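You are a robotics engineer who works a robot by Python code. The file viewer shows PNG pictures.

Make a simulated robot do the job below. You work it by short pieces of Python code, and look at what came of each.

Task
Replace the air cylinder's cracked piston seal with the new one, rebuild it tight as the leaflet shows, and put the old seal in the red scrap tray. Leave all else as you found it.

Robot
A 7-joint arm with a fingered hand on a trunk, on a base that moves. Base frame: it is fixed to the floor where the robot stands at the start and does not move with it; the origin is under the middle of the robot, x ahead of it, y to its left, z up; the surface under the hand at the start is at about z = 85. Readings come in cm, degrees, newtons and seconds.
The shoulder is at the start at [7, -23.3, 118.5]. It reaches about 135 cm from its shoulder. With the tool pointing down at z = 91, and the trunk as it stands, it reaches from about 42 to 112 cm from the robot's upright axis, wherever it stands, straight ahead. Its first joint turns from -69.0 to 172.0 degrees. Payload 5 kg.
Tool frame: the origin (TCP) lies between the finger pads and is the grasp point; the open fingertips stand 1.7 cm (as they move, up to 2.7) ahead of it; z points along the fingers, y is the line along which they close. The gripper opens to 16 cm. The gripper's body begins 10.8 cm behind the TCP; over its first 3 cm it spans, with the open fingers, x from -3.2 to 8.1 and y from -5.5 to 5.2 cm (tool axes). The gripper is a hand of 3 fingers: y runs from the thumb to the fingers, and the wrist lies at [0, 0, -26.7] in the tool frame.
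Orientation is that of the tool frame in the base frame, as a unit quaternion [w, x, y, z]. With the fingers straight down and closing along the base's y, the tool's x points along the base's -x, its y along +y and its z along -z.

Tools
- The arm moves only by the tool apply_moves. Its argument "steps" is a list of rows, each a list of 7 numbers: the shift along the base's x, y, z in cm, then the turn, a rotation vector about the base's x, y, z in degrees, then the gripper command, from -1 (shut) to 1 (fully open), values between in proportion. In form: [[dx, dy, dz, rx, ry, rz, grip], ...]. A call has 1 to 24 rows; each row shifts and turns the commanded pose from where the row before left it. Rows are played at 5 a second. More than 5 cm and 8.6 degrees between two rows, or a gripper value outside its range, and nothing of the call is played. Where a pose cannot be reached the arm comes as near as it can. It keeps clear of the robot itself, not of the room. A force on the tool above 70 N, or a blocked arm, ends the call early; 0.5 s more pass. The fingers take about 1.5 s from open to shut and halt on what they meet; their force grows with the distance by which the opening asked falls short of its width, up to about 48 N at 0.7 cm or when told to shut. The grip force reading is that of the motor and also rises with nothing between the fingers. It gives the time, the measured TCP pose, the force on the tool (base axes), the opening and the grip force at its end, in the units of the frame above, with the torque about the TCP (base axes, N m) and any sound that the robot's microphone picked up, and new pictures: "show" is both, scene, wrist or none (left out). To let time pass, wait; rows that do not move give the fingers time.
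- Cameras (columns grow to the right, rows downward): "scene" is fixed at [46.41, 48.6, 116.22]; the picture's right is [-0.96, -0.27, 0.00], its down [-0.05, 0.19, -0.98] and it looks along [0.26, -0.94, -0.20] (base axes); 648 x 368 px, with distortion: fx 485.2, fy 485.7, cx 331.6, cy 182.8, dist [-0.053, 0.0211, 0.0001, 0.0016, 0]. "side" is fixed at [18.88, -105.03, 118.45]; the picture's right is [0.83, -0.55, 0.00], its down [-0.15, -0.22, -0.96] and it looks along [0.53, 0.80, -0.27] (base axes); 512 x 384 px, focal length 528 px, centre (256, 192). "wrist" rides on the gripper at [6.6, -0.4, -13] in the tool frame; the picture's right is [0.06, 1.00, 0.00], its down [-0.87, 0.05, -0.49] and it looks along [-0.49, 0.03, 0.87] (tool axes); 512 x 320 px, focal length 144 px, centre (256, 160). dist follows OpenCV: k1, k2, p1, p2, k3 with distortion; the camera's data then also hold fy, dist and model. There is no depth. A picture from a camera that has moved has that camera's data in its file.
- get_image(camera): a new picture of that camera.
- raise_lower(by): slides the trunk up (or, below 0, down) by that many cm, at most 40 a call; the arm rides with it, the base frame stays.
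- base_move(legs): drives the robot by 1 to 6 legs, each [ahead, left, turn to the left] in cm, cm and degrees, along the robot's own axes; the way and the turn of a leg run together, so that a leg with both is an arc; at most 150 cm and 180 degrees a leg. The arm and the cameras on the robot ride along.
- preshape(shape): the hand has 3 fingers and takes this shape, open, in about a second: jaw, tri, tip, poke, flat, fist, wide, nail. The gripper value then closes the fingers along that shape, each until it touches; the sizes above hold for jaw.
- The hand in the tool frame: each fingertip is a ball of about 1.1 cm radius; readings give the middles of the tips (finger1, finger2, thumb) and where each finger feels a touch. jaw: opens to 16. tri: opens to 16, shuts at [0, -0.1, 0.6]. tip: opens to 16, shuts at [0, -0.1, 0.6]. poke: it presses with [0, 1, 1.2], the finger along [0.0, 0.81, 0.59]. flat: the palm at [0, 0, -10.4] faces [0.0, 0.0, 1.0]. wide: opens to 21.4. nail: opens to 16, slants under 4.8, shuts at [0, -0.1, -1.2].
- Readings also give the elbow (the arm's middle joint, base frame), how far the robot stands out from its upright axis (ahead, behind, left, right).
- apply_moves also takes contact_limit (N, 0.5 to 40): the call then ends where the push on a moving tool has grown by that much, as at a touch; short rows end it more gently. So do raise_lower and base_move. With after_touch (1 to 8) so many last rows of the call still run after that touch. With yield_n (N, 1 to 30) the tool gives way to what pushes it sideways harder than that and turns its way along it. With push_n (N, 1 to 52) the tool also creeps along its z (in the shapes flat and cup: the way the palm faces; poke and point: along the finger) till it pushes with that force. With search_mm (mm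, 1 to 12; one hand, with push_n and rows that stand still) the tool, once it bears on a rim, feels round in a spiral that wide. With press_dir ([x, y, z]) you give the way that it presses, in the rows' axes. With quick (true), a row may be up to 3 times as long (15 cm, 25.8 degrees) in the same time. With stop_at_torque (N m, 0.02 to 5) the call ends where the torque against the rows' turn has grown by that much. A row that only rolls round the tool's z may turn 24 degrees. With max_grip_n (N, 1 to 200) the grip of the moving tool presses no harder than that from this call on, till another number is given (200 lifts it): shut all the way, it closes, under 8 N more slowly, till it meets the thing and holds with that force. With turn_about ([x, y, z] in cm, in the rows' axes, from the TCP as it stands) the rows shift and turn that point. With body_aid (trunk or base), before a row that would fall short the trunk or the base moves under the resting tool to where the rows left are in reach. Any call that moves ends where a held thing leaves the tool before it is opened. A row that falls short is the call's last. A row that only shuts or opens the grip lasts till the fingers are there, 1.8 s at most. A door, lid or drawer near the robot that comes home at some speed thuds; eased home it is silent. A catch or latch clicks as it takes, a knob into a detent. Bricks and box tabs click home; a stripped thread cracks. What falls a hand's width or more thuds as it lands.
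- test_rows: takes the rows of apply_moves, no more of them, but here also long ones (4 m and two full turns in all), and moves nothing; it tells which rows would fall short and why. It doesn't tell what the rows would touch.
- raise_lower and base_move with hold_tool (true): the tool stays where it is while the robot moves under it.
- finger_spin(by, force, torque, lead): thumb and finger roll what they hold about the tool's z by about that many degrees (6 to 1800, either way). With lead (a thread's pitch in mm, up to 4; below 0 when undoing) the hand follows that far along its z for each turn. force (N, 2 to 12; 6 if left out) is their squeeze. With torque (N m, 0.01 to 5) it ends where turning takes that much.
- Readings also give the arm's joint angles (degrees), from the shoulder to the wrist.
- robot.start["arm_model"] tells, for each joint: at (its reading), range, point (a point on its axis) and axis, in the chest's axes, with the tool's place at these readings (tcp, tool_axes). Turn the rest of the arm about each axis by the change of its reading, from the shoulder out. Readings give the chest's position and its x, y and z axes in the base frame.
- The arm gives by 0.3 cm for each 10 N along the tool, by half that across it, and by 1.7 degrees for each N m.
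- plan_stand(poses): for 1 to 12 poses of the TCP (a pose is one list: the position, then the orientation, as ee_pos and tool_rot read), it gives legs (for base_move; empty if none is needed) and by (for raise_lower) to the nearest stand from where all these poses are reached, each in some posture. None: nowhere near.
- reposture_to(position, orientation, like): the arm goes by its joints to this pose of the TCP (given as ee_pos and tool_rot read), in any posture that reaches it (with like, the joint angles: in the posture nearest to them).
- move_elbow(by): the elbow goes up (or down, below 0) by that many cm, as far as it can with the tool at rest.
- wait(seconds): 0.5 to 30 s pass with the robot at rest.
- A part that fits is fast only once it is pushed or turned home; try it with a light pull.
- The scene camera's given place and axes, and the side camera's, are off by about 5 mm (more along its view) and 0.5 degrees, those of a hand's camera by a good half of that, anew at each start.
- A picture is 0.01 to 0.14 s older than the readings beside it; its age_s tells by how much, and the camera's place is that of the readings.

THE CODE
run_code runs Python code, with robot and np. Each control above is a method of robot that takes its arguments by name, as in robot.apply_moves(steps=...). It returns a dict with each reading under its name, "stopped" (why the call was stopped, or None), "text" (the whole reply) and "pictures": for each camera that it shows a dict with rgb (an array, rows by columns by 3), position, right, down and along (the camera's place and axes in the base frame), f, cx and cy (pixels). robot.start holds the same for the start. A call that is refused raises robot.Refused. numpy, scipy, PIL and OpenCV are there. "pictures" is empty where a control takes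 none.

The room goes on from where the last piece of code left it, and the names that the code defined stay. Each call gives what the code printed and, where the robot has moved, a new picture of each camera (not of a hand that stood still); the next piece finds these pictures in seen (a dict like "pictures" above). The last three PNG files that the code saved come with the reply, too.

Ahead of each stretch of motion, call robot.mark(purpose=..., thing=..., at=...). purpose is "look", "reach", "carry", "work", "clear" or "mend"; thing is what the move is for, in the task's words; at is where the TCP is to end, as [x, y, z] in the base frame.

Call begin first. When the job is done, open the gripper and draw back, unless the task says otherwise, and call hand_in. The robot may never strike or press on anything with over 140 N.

Request:
begin()

```text
The code runs in /workdir/runs/start0.
time: 0.0
ee_pos: [59.21, -36.48, 115.56]
tool_rot: [0.0, 0.0, 1.0, 0.0]
force: [-0.1, -0.6, -0.2]
torque: [-0.01, 0.02, 0.0]
gripper_width: 15.97
finger_force: 0.1
shape: jaw
fingertips: [[1.54, 9.01, 0.66], [-1.51, 9.0, 0.73], [0.02, -9.24, 0.5]]
joint angles: [-13.4, 140.9, 26.0, 121.0, -62.9, 42.6, 60.1]
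elbow: [20.52, -57.24, 160.94]
trunk travel left (down, up): [-57.5, 36.5]
robot x, y, heading: [-0.01, 0.06, -0.2]
stands out: [65.7, 28.0, 28.0, 68.0]
chest position: [0.26, -0.58, 118.54]
chest axes: [[1.0, 0.0, -0.0028], [0.0, 1.0, 0.0044], [0.0028, -0.0044, 1.0]]
at 0 s; pictures: scene, wrist, side
```

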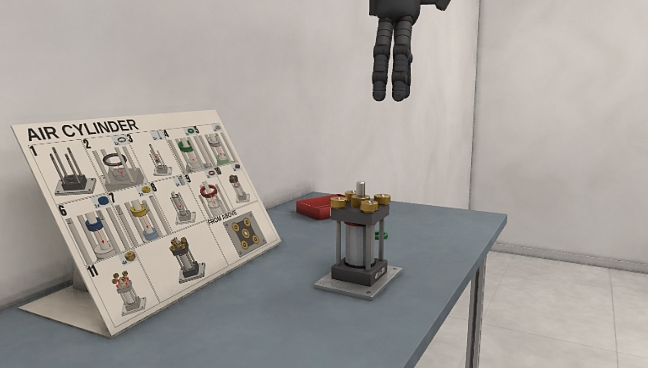

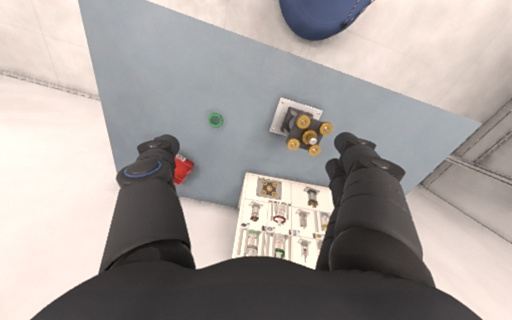

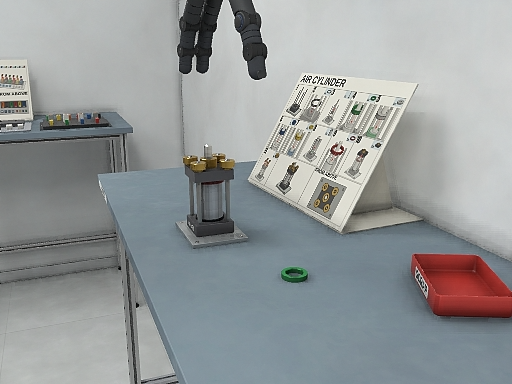

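```python
from PIL import Image
import os
print(robot.start.keys())
P=robot.start['pictures']
for k,v in P.items():
    print(k,{a:(b if a!='rgb' else b.shape) for a,b in v.items()})
def crop(pic,box,s,name):
    im=Image.fromarray(pic['rgb'] if isinstance(pic,dict) else pic).crop(box)
    im=im.resize((im.width*s,im.height*s),Image.BICUBIC); im.save(name); return im
crop(P['scene'],(0,100,300,340),5,'a.png')
crop(P['scene'],(290,165,420,310),7,'b.png')
crop(P['side'],(160,60,430,300),5,'c.png')
print(robot.start['arm_model'])
```

```text
dict_keys(['stopped', 'text', 'time', 'ee_pos', 'tool_rot', 'force', 'torque', 'gripper_width', 'finger_force', 'shape', 'fingertips', 'joint angles', 'elbow', 'trunk travel left (down, up)', 'robot x, y, heading', 'stands out', 'chest position', 'chest axes', 'pictures', 'arm_model'])
scene {'position': array([ 46.41,  48.6 , 116.22]), 'right': array([-0.9634, -0.2682,  0.    ]), 'down': array([-0.0523,  0.1879, -0.9808]), 'along': array([ 0.263 , -0.9449, -0.195 ]), 'f': 485.2, 'cx': 331.6, 'cy': 182.8, 'fy': 485.7, 'dist': array([-0.053 ,  0.0211,  0.0001,  0.0016,  0.    ]), 'model': 'radial', 'age_s': 0.047, 'rgb': (368, 648, 3)}
wrist {'position': array([ 52.5 , -36.88, 128.41]), 'right': array([-0.0633,  0.998 ,  0.0012]), 'down': array([0.8694, 0.0546, 0.4912]), 'along': array([ 0.4901,  0.0321, -0.8711]), 'f': 144.3, 'cx': 256.0, 'cy': 160.0, 'age_s': 0.027, 'rgb': (320, 512, 3)}
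side {'position': array([  18.88, -105.03,  118.45]), 'right': array([ 0.8321, -0.5546,  0.    ]), 'down': array([-0.1495, -0.2242, -0.963 ]), 'along': array([ 0.5341,  0.8013, -0.2695]), 'f': 527.5, 'cx': 256.0, 'cy': 192.0, 'age_s': 0.035, 'rgb': (384, 512, 3)}
{'at': [-13.4, 140.94, 26.02, 120.96, -62.89, 42.56, 60.1], 'range': [[-66.0, 170.0], [-23.0, 147.0], [-147.0, 147.0], [2.0, 144.0], [-84.0, 84.0], [-115.0, 115.0], [-172.0, 172.0]], 'point': [[6.67, -14.0, 0.13], [6.67, -22.8, 0.17], [9.67, -33.36, 12.95], [20.19, -56.71, 43.01], [52.83, -32.0, 31.27], [58.38, -35.24, 24.39], [58.41, -35.28, 18.89]], 'axis': [[0.0, -1.0, 0.0044], [-0.9734, 0.001, 0.229], [0.1778, -0.6268, 0.7586], [-0.2973, 0.7006, 0.6486], [0.6351, -0.3621, 0.6823], [0.4991, 0.8665, -0.0047], [0.0047, -0.0081, -1.0]], 'slides': [False, False, False, False, False, False, False], 'tcp': [58.51, -35.45, -2.29], 'tool_axes': [[-1.0, 0.0006, -0.0047], [0.0006, 1.0, -0.0081], [0.0047, -0.0081, -1.0]]}
at 0 s; pictures: a.png, b.png, c.png
```

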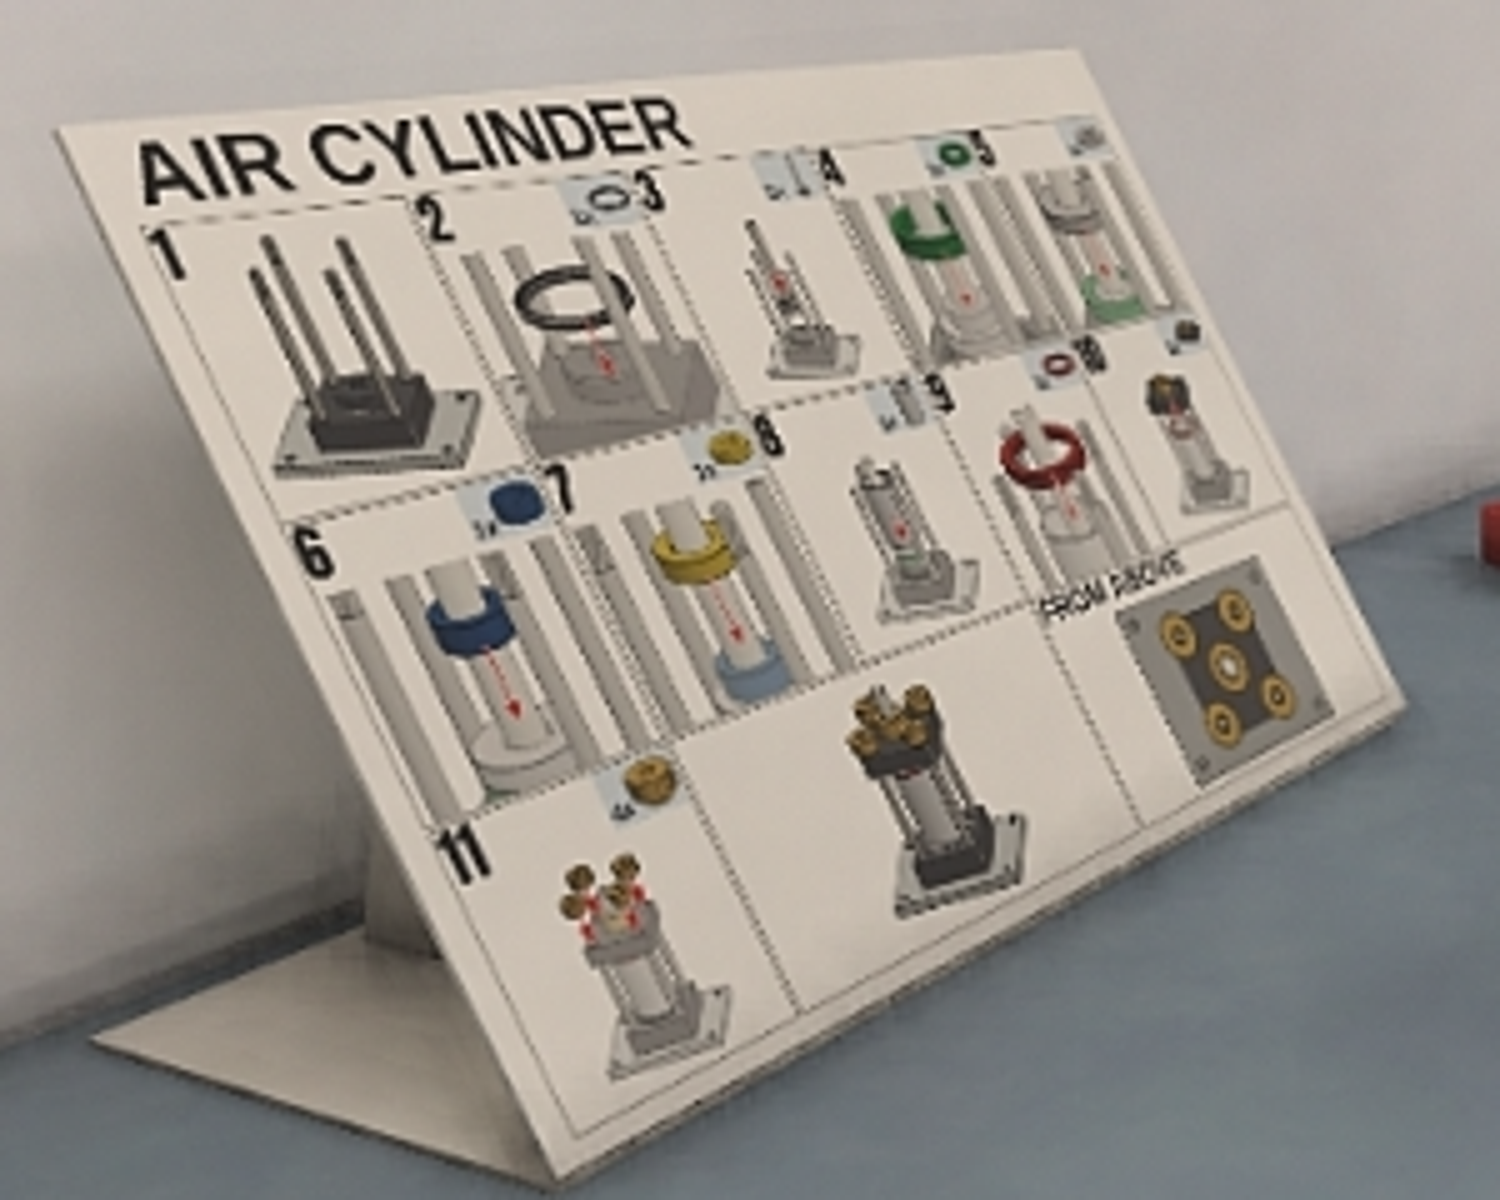

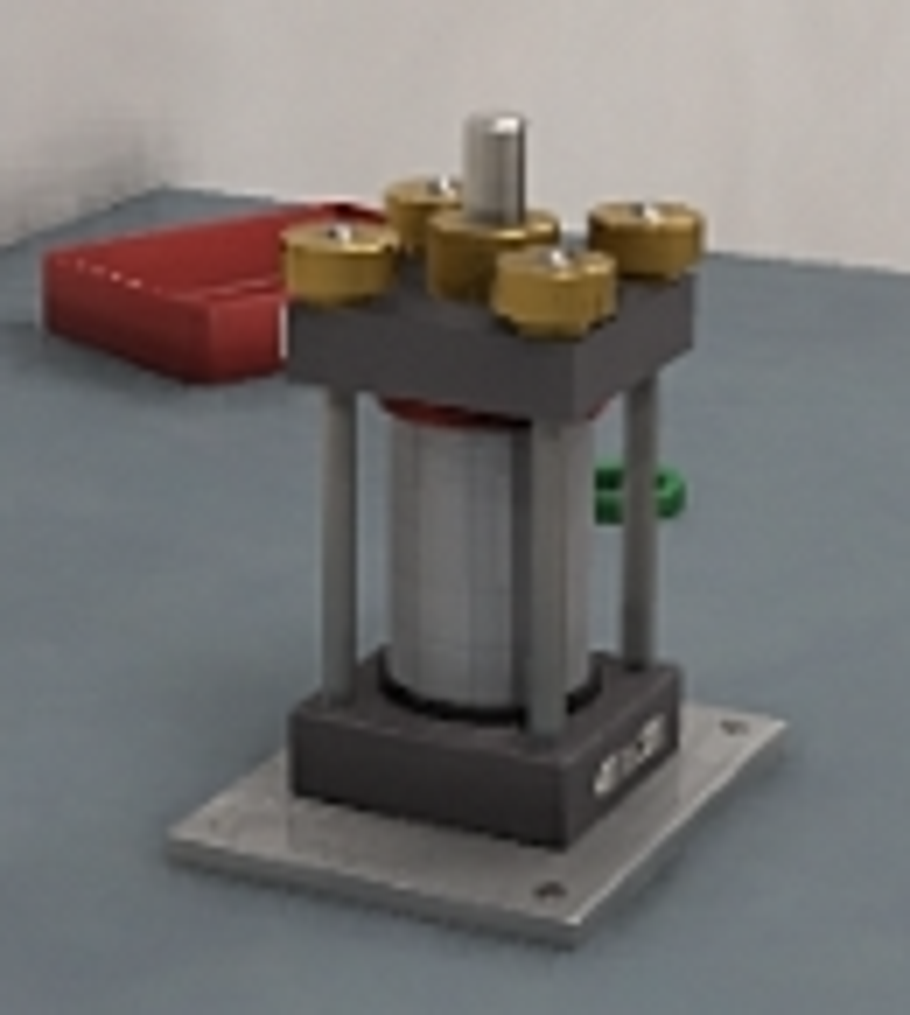

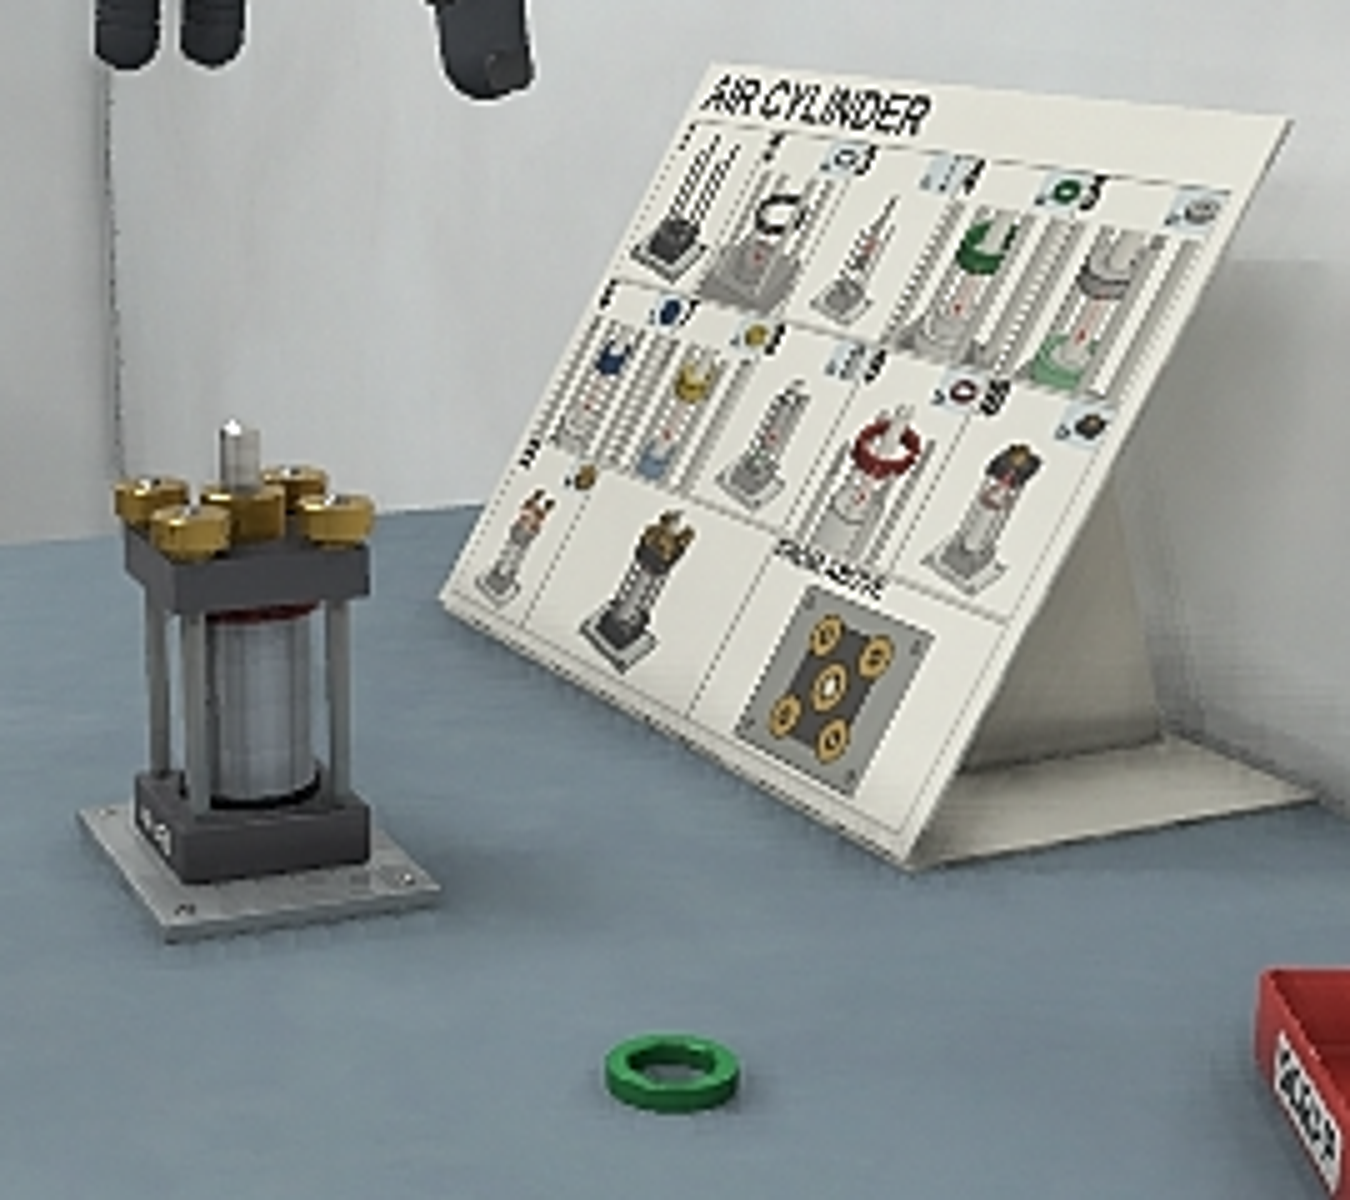

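```python
import cv2, time
def avg(cam,n=6):
    ps=[robot.get_image(camera=cam) for _ in range(n)]
    ps=[p['pictures'][cam] if 'pictures' in p else p for p in ps]
    a=np.mean([p['rgb'].astype(float) for p in ps],0)
    q=dict(ps[-1]); q['rgb']=np.clip(a+.5,0,255).astype(np.uint8); q['raw']=[p['rgb'] for p in ps]
    return q
t=time.time()
S=avg('scene'); D=avg('side'); W=avg('wrist')
print(time.time()-t, np.std(np.array(S['raw']).astype(float),0).mean())
def rect(img,quad,w,h,name):
    H=cv2.getPerspectiveTransform(np.float32(quad),np.float32([[0,0],[w,0],[w,h],[0,h]]))
    o=cv2.warpPerspective(img,H,(w,h),flags=cv2.INTER_LANCZOS4); Image.fromarray(o).save(name)
rect(S['rgb'],[(11,125),(215.5,109.5),(281,241),(111,336)],1800,1400,'a.png')
rect(D['rgb'],[(302,72.5),(418.5,83.5),(341.5,233),(247.5,179.5)],1800,1400,'b.png')
crop(W,(190,85,360,270),7,'c.png')
```

```text
10.05180287361145 0.6637888826235232
at 0 s; pictures: a.png, b.png, c.png
```

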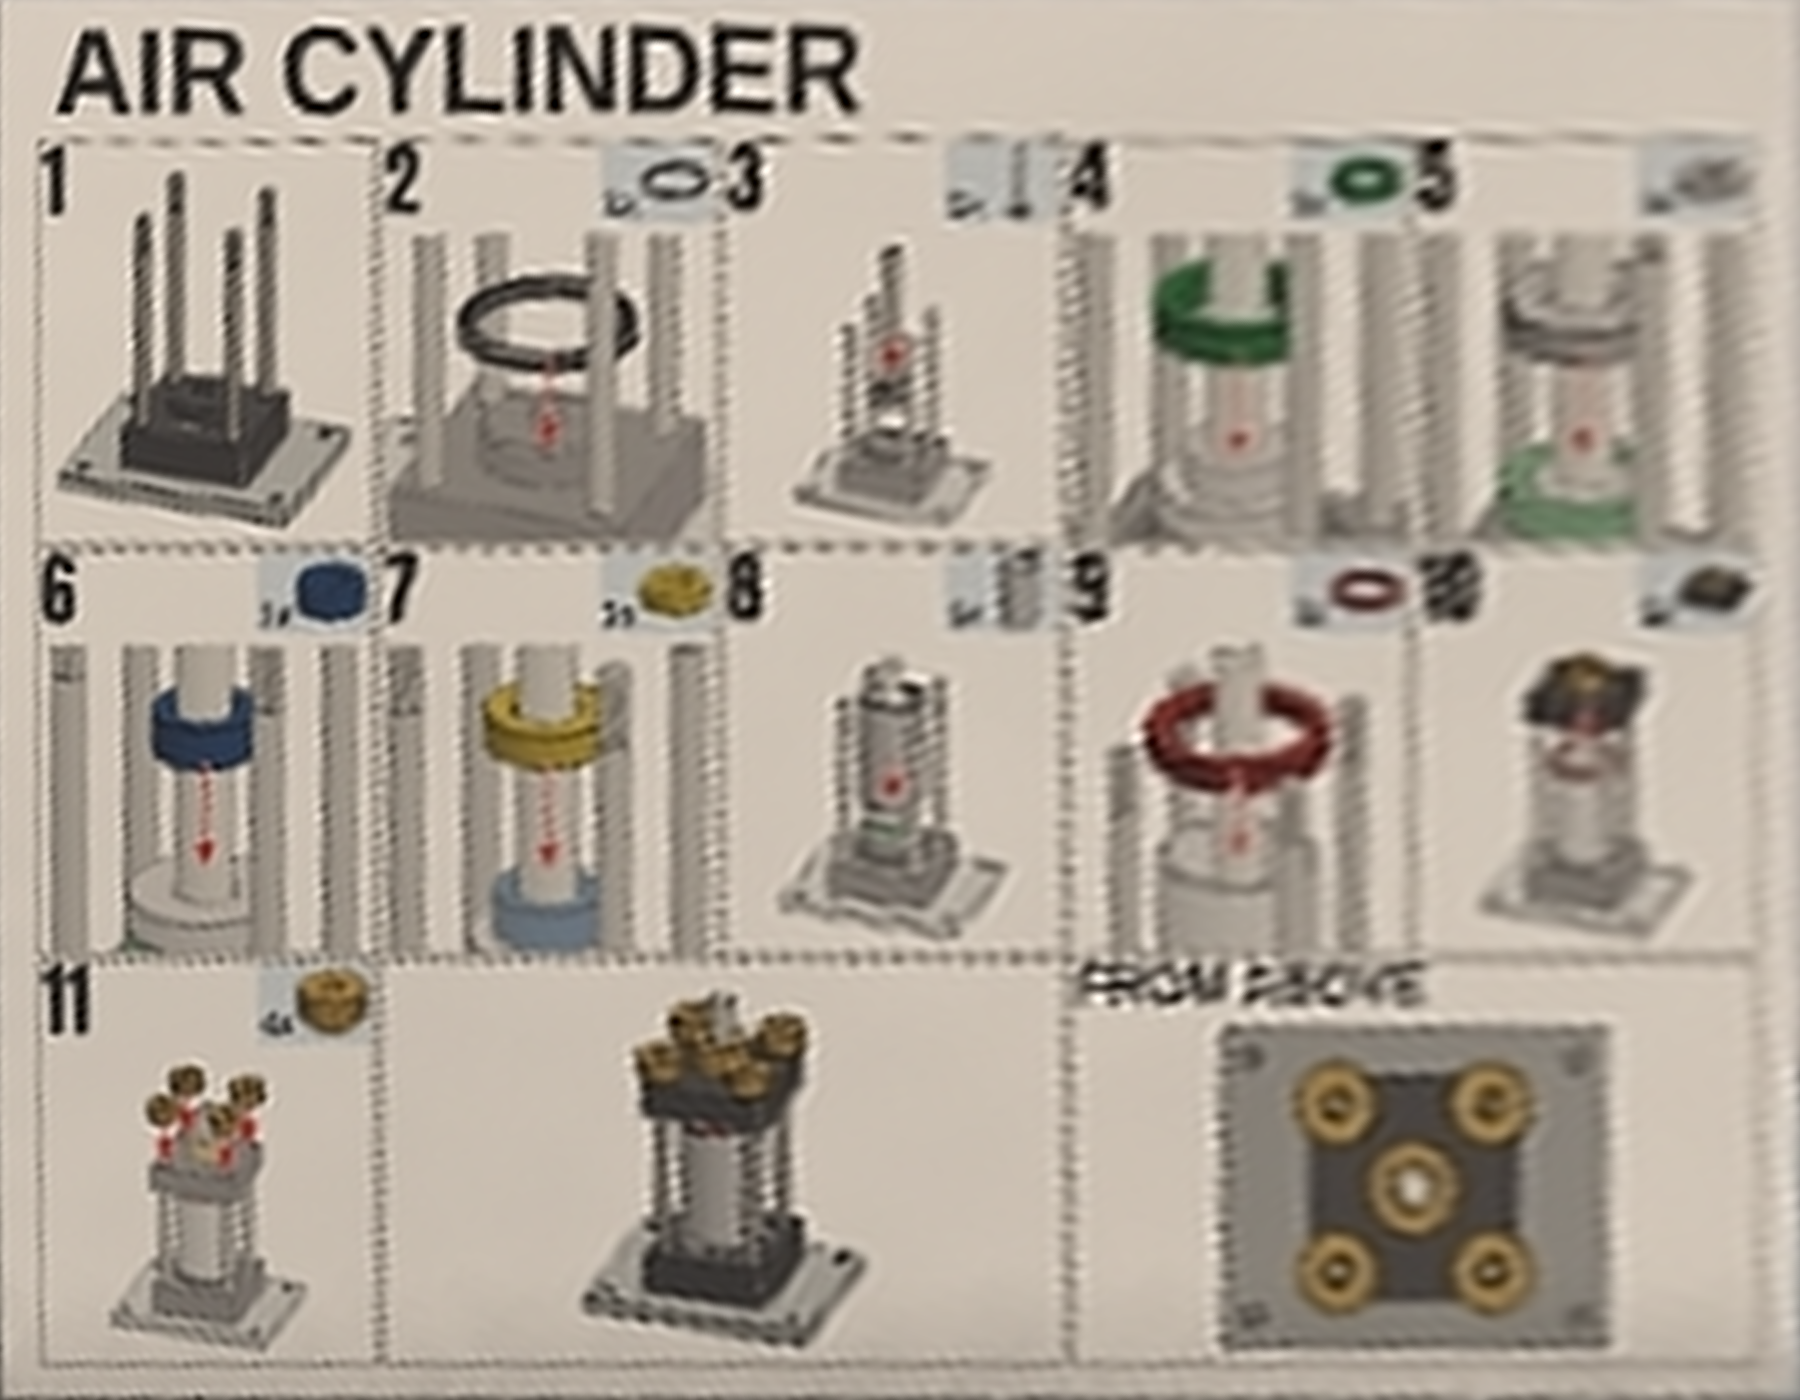

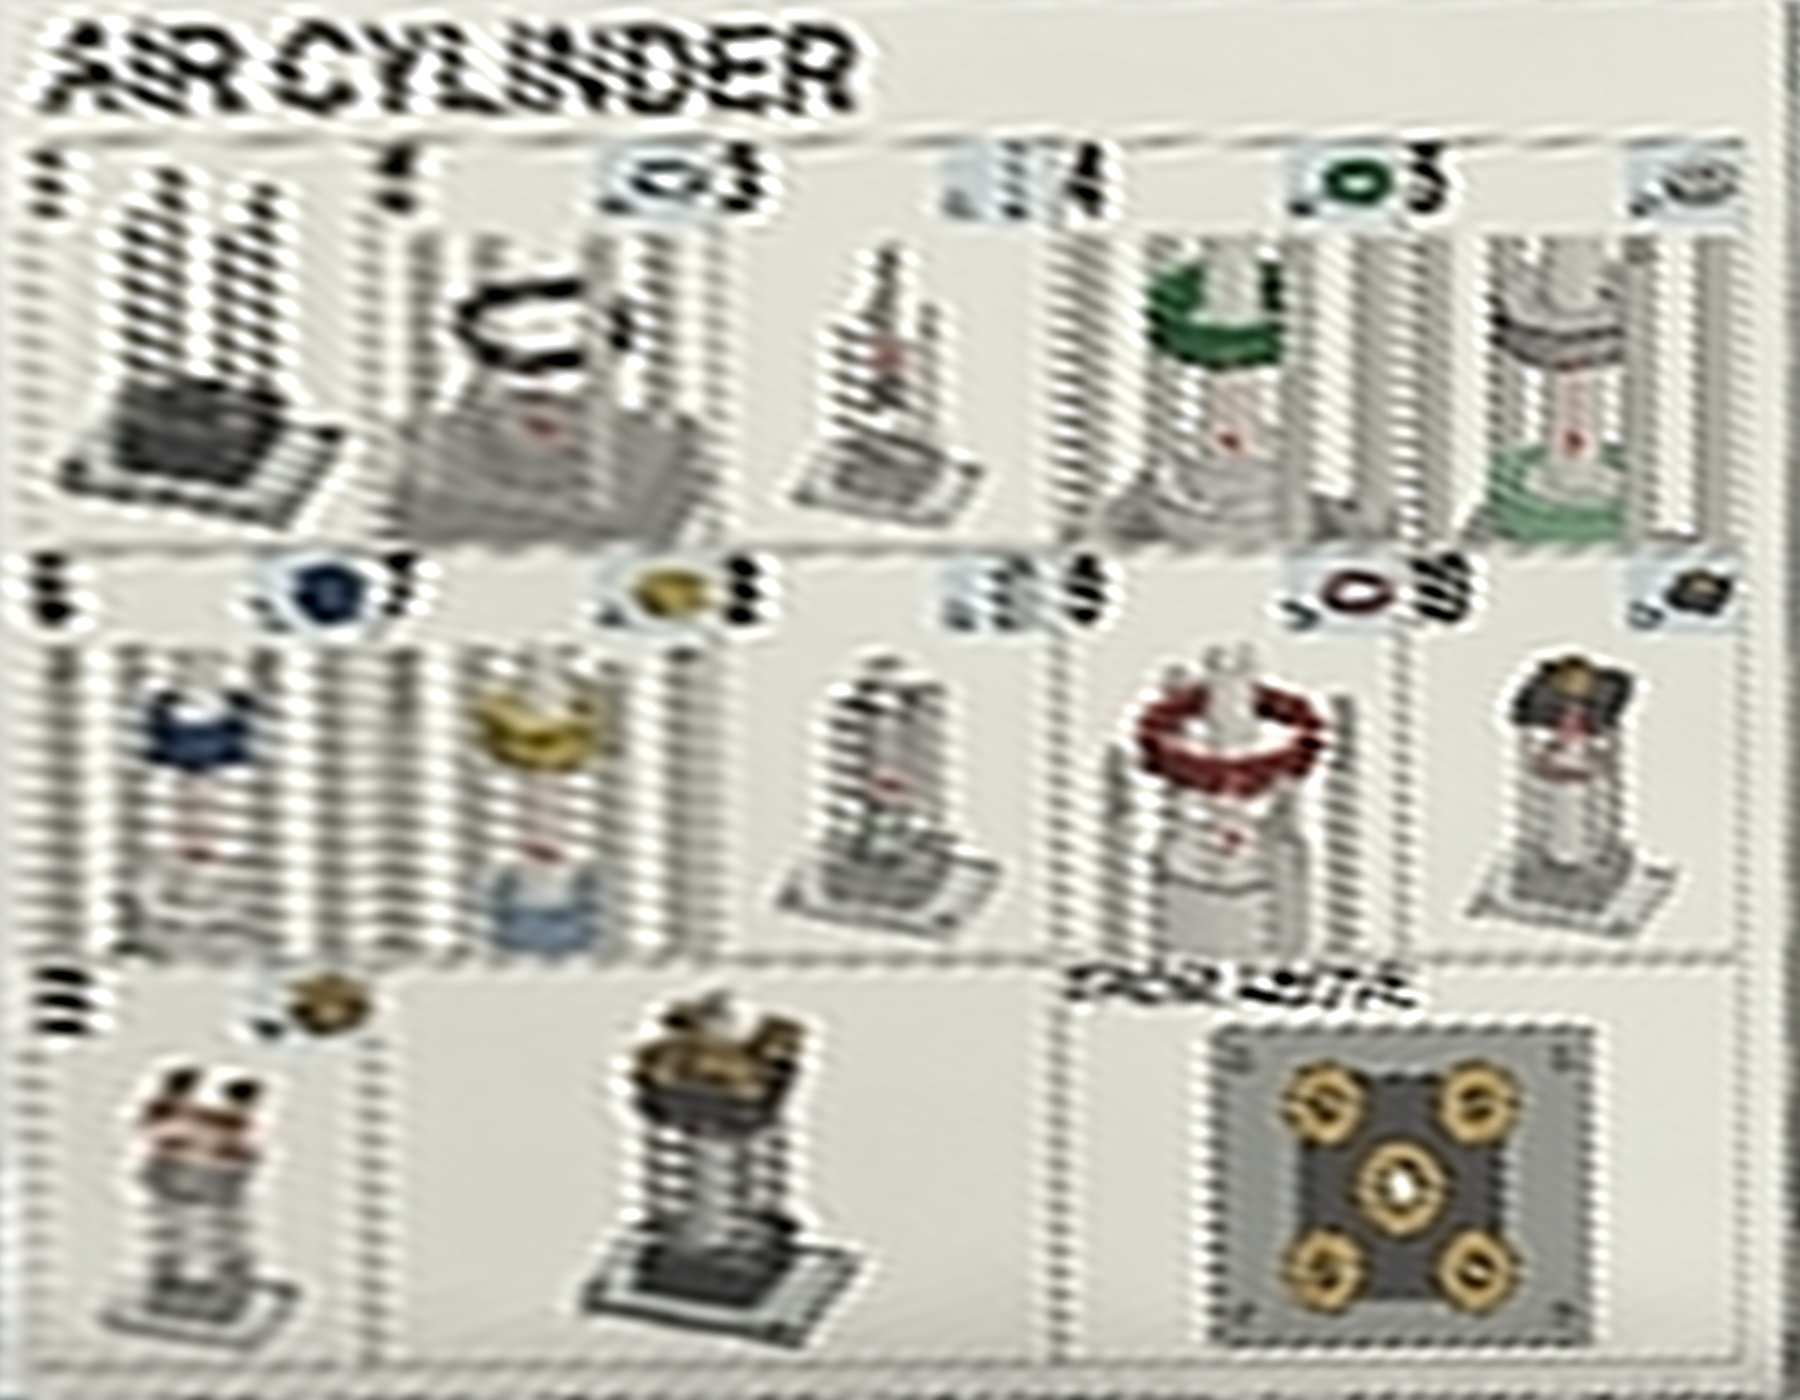

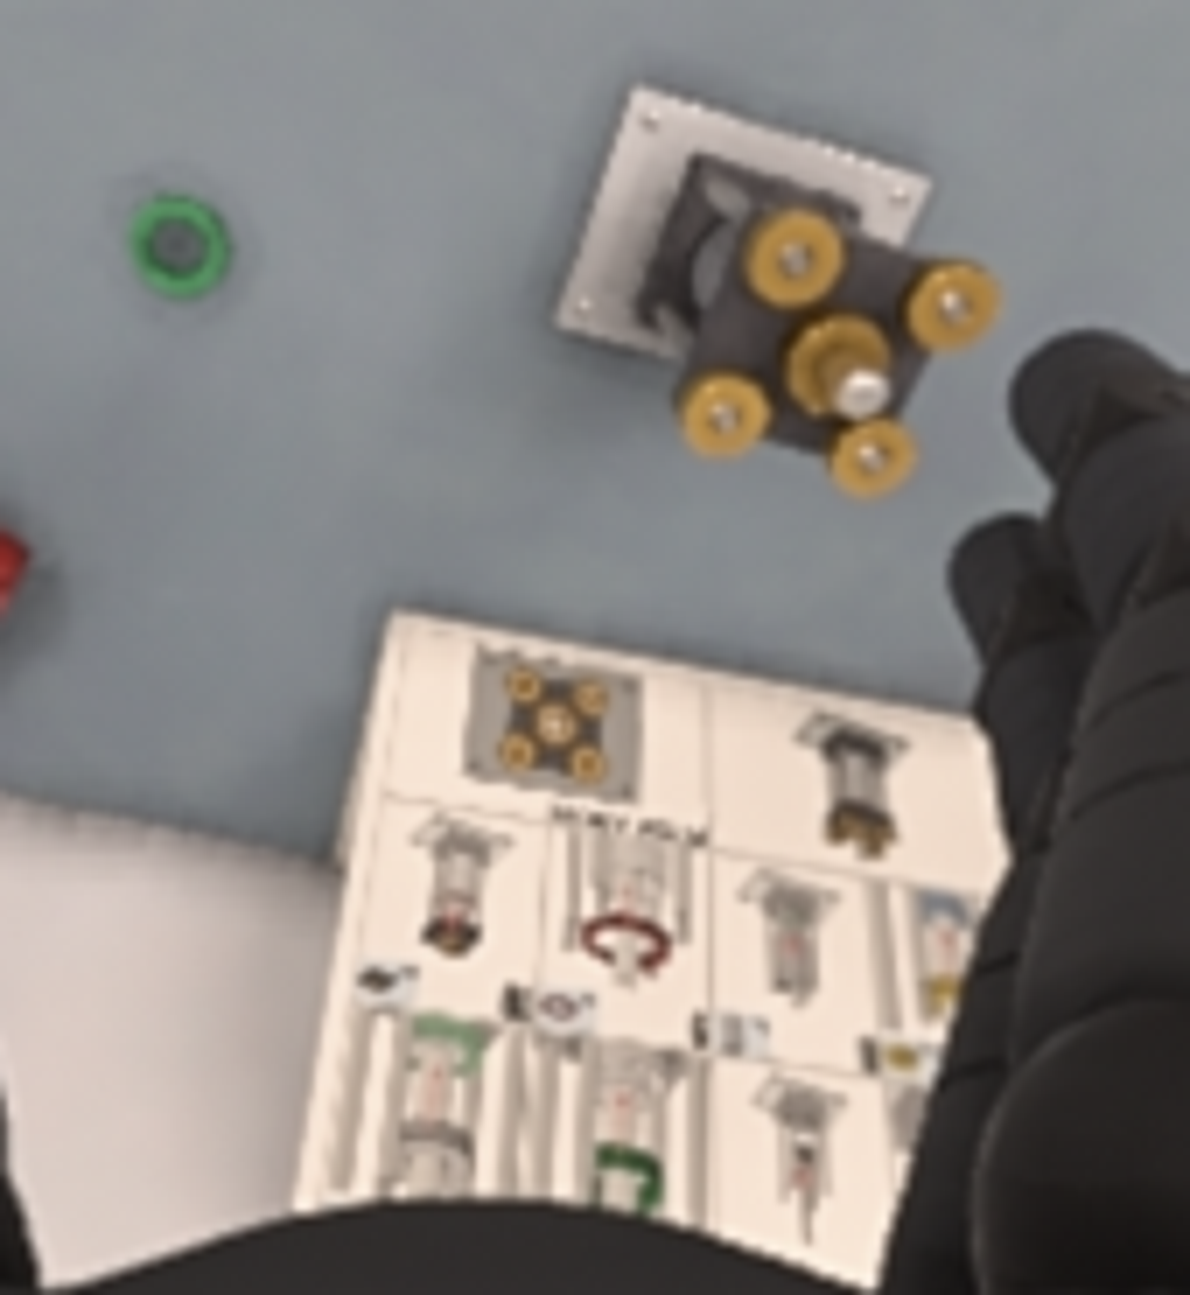

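```python
from PIL import ImageDraw
from scipy.optimize import least_squares
from scipy.spatial.transform import Rotation as Rot
def proj(c,X):
    X=np.atleast_2d(np.array(X,float))-c['position']
    x=X@c['right']/(X@c['along']); y=X@c['down']/(X@c['along'])
    if c.get('dist') is not None:
        k1,k2,p1,p2,k3=c['dist']; r2=x*x+y*y; s=1+k1*r2+k2*r2**2+k3*r2**3
        x,y=x*s+2*p1*x*y+p2*(r2+2*x*x), y*s+p1*(r2+2*y*y)+2*p2*x*y
    return np.c_[c['cx']+c['f']*x,c['cy']+c.get('fy',c['f'])*y]
def ray(c,uv):
    x=(uv[0]-c['cx'])/c['f']; y=(uv[1]-c['cy'])/c.get('fy',c['f'])
    if c.get('dist') is not None:
        k1,k2,p1,p2,k3=c['dist']; x0,y0=x,y
        for _ in range(10):
            r2=x*x+y*y; s=1+k1*r2+k2*r2**2+k3*r2**3
            x,y=(x0-2*p1*x*y-p2*(r2+2*x*x))/s,(y0-p1*(r2+2*y*y)-2*p2*x*y)/s
    d=c['along']+x*c['right']+y*c['down']; return d/np.linalg.norm(d)
def onz(c,uv,z):
    d=ray(c,uv); return c['position']+d*(z-c['position'][2])/d[2]
def tri(obs):
    A=np.zeros((3,3));b=np.zeros(3)
    for c,uv in obs:
        d=ray(c,uv);M=np.eye(3)-np.outer(d,d);A+=M;b+=M@c['position']
    X=np.linalg.solve(A,b)
    return X,[np.round(proj(c,X)[0]-uv,1) for c,uv in obs]
def zoom(pic,box,s,name=None,grid=10,pts=None,lines=None,gain=1.0):
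    # continuous pixel coords: (0,0) is the top-left corner of the first pixel
    a=pic['rgb'] if isinstance(pic,dict) else pic
    if gain!=1: a=(255*(a/255.)**(1/gain)).astype(np.uint8)
    im=Image.fromarray(a).crop(box); im=im.resize((im.width*s,im.height*s),Image.BICUBIC)
    d=ImageDraw.Draw(im)
    if grid:
        for x in range((box[0]//grid+1)*grid,box[2],grid):
            d.line([((x-box[0])*s,0),((x-box[0])*s,8)],fill=(255,255,0)); d.text(((x-box[0])*s+2,8),str(x),fill=(255,255,0))
        for y in range((box[1]//grid+1)*grid,box[3],grid):
            d.line([(0,(y-box[1])*s),(8,(y-box[1])*s)],fill=(255,255,0)); d.text((10,(y-box[1])*s-5),str(y),fill=(255,255,0))
    if pts is not None:
        for p in pts:
            x,y=(p[0]-box[0])*s,(p[1]-box[1])*s; d.line([(x-5,y),(x+5,y)],fill=(255,0,255)); d.line([(x,y-5),(x,y+5)],fill=(255,0,255))
    if lines is not None:
        for L in lines:
            d.line([((p[0]-box[0])*s,(p[1]-box[1])*s) for p in L],fill=(0,255,255))
    if name: im.save(name)
    return im
np.set_printoptions(precision=2,suppress=True,linewidth=150)
zoom(S,(305,170,410,305),10,'a.png')
zoom(D,(168,135,258,255),10,'b.png')
zoom(W,(260,90,345,165),14,'c.png')
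```

```text
at 0 s; pictures: a.png, b.png, c.png
```

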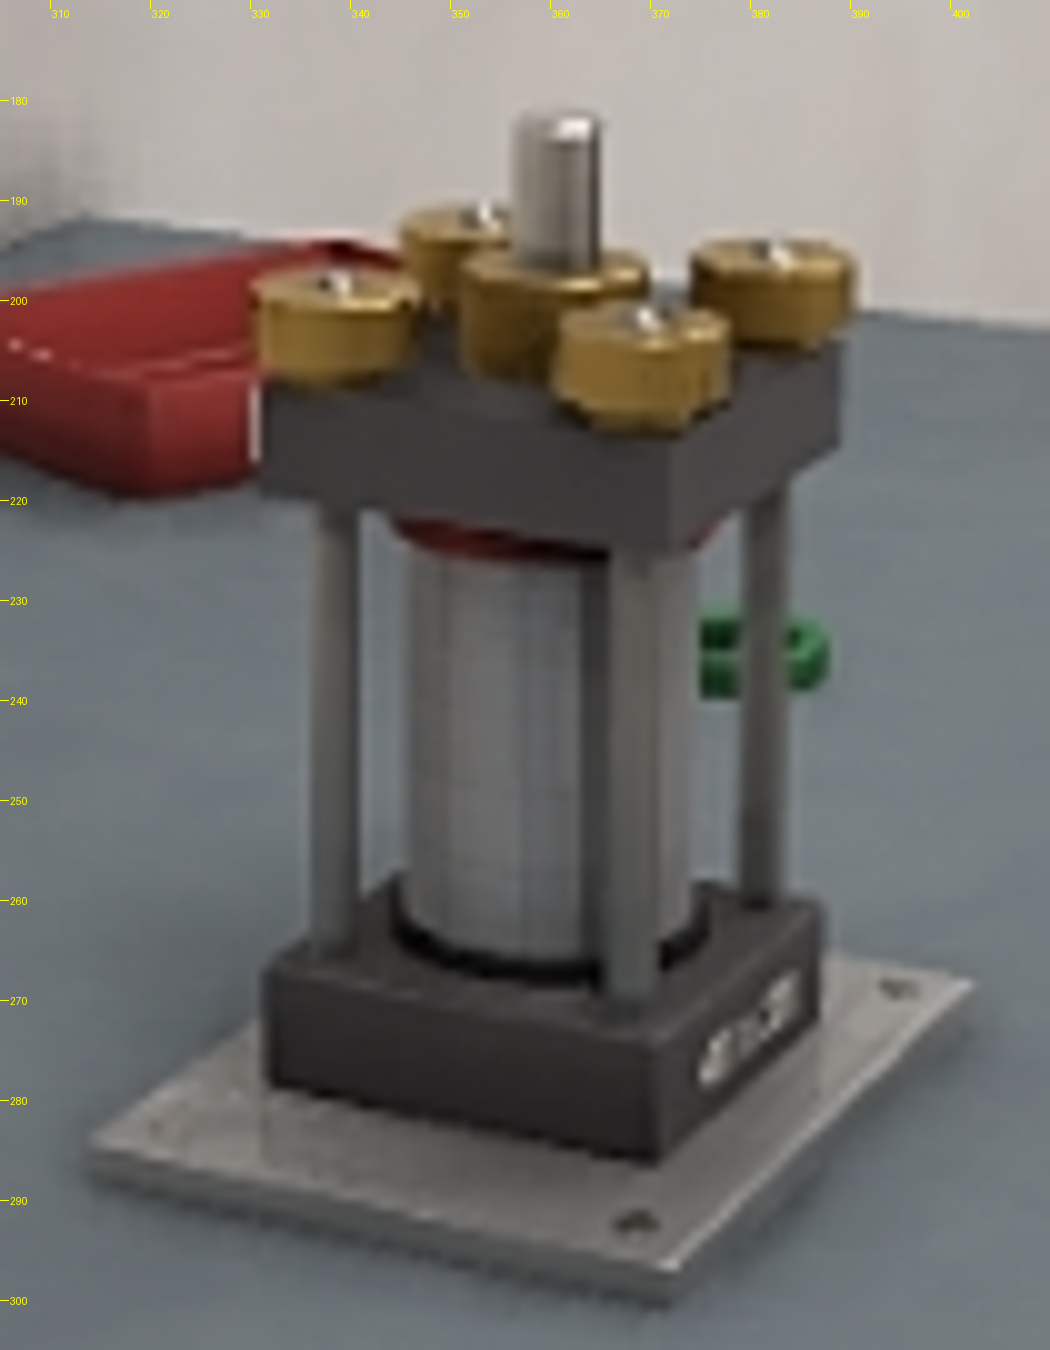

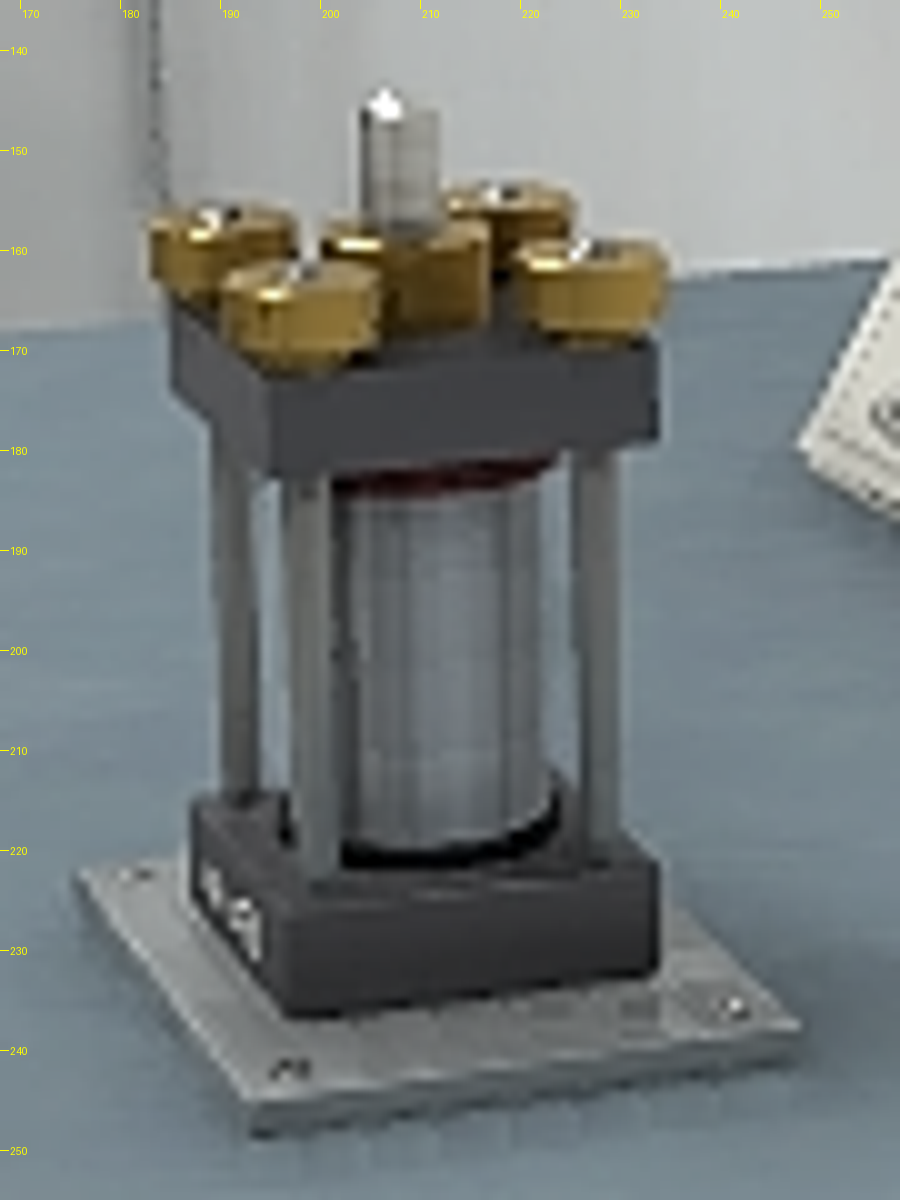

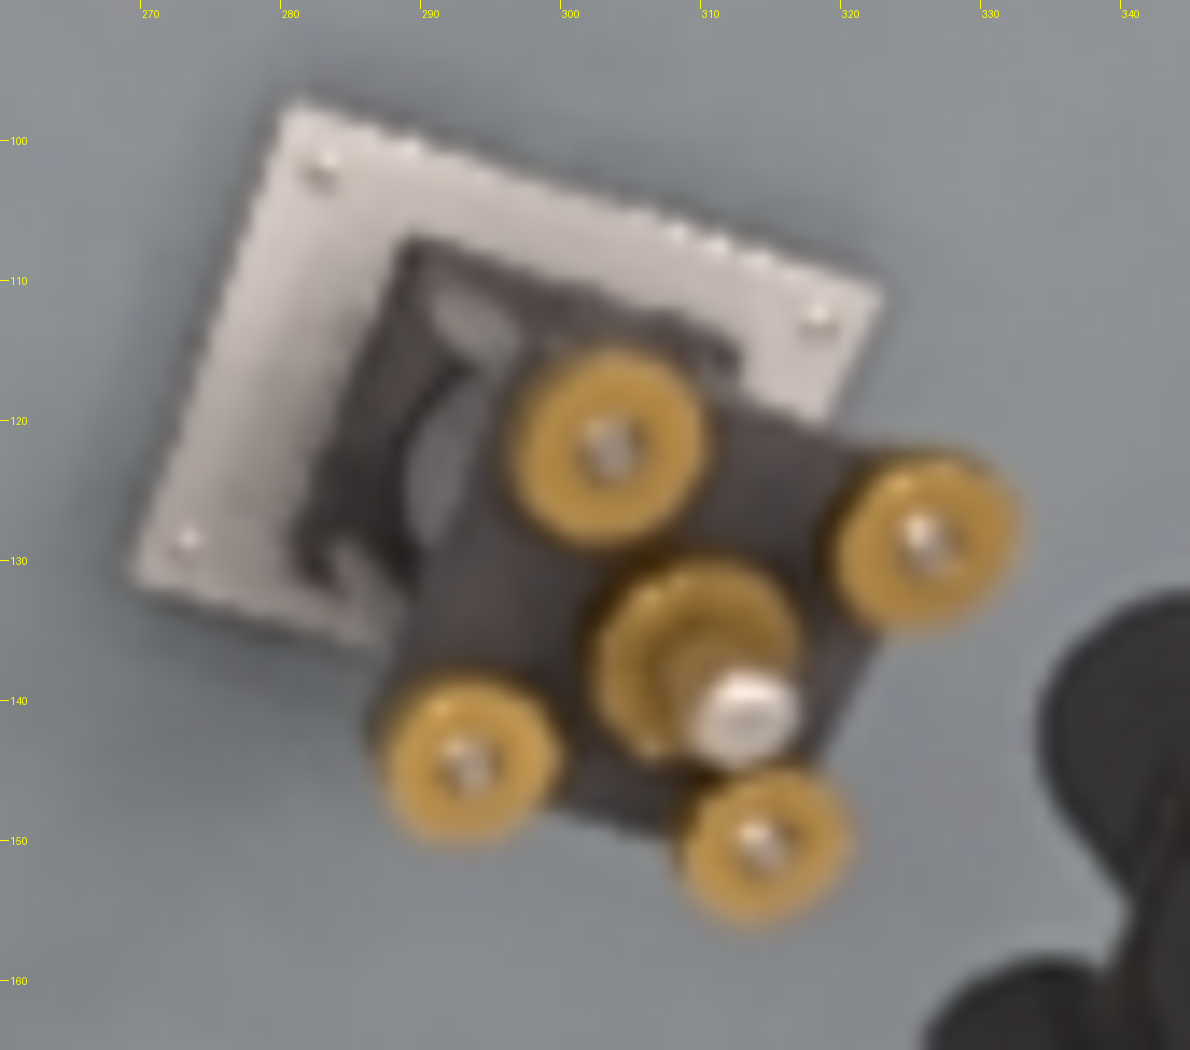

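```python
obs={'nA':[(W,(303.6,122.0)),(D,(198.2,162.5)),(S,(382.5,196.0))],
'nB':[(W,(326.2,128.7)),(D,(190.3,157.0)),(S,(369.4,202.5))],
'nC':[(W,(314.4,150.4)),(D,(218.5,154.7)),(S,(338.5,199.0))],
'nD':[(W,(293.4,144.5)),(D,(227.2,160.5)),(S,(353.2,192.3))],
'rod':[(W,(313.2,141.2)),(D,(207.8,145.8)),(S,(360.7,182.5))],
'pA':[(W,(280.5,97)),(D,(193,245.3)),(S,(402.3,268.3))],
'pB':[(W,(323.3,110.6)),(D,(175.5,222.2)),(S,(372.2,296.8))],
'pD':[(W,(269,131.5)),(D,(248.3,237.3))]}
for k,o in obs.items(): print(k,*tri(o))
def qR(q): return Rot.from_quat([q[1],q[2],q[3],q[0]]).as_matrix()
def tips(r): return np.array(r['ee_pos'])+np.array(r['fingertips'])@qR(r['tool_rot']).T
T=tips(robot.start); print(T)
def circ(c,X,rad,n=24):
    return proj(c,[X+rad*(np.cos(a)*c['right']+np.sin(a)*c['down']) for a in np.linspace(0,2*np.pi,n)])
zoom(S,(355,50,430,115),12,'a.png',pts=proj(S,T),lines=[circ(S,t,1.1) for t in T],gain=1.8)
zoom(D,(165,35,280,90),12,'b.png',pts=proj(D,T),lines=[circ(D,t,1.1) for t in T],gain=1.8)
zoom(W,(110,100,400,200),5,'c.png',pts=proj(W,T),lines=[circ(W,t,1.1) for t in T],gain=1.8)
```

```text
nA [ 59.23 -26.76  99.09] [array([ 0.1, -1.6]), array([-0.1,  0.4]), array([-2. , -0.9])]
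nB [ 60.32 -21.76  99.08] [array([ 0.2, -1.4]), array([0.1, 0.2]), array([-1.7, -0.8])]
nC [ 65.43 -22.91  99.09] [array([ 0. , -1.1]), array([0. , 0.3]), array([-1.4, -1. ])]
nD [ 64.27 -27.93  99.12] [array([-0.1, -1.3]), array([-0.1, -0.1]), array([-1.5, -0.7])]
rod [ 62.32 -24.8  101.44] [array([ 0.1, -1.6]), array([ 0.4, -0.2]), array([-1.4, -0.5])]
pA [ 56.11 -29.96  85.85] [array([-0. , -1.2]), array([-0.3,  0.1]), array([-2. , -0.4])]
pB [ 58.87 -17.34  85.85] [array([ 0. , -1.1]), array([-0.2,  0. ]), array([-2.1, -0.6])]
pD [ 66.12 -31.94  85.87] [array([ 0.2, -0.4]), array([ 0.7, -0.2])]
[[ 57.67 -27.47 114.9 ]
 [ 60.72 -27.48 114.83]
 [ 59.19 -45.72 115.06]]
at 0 s; pictures: a.png, b.png, c.png
```

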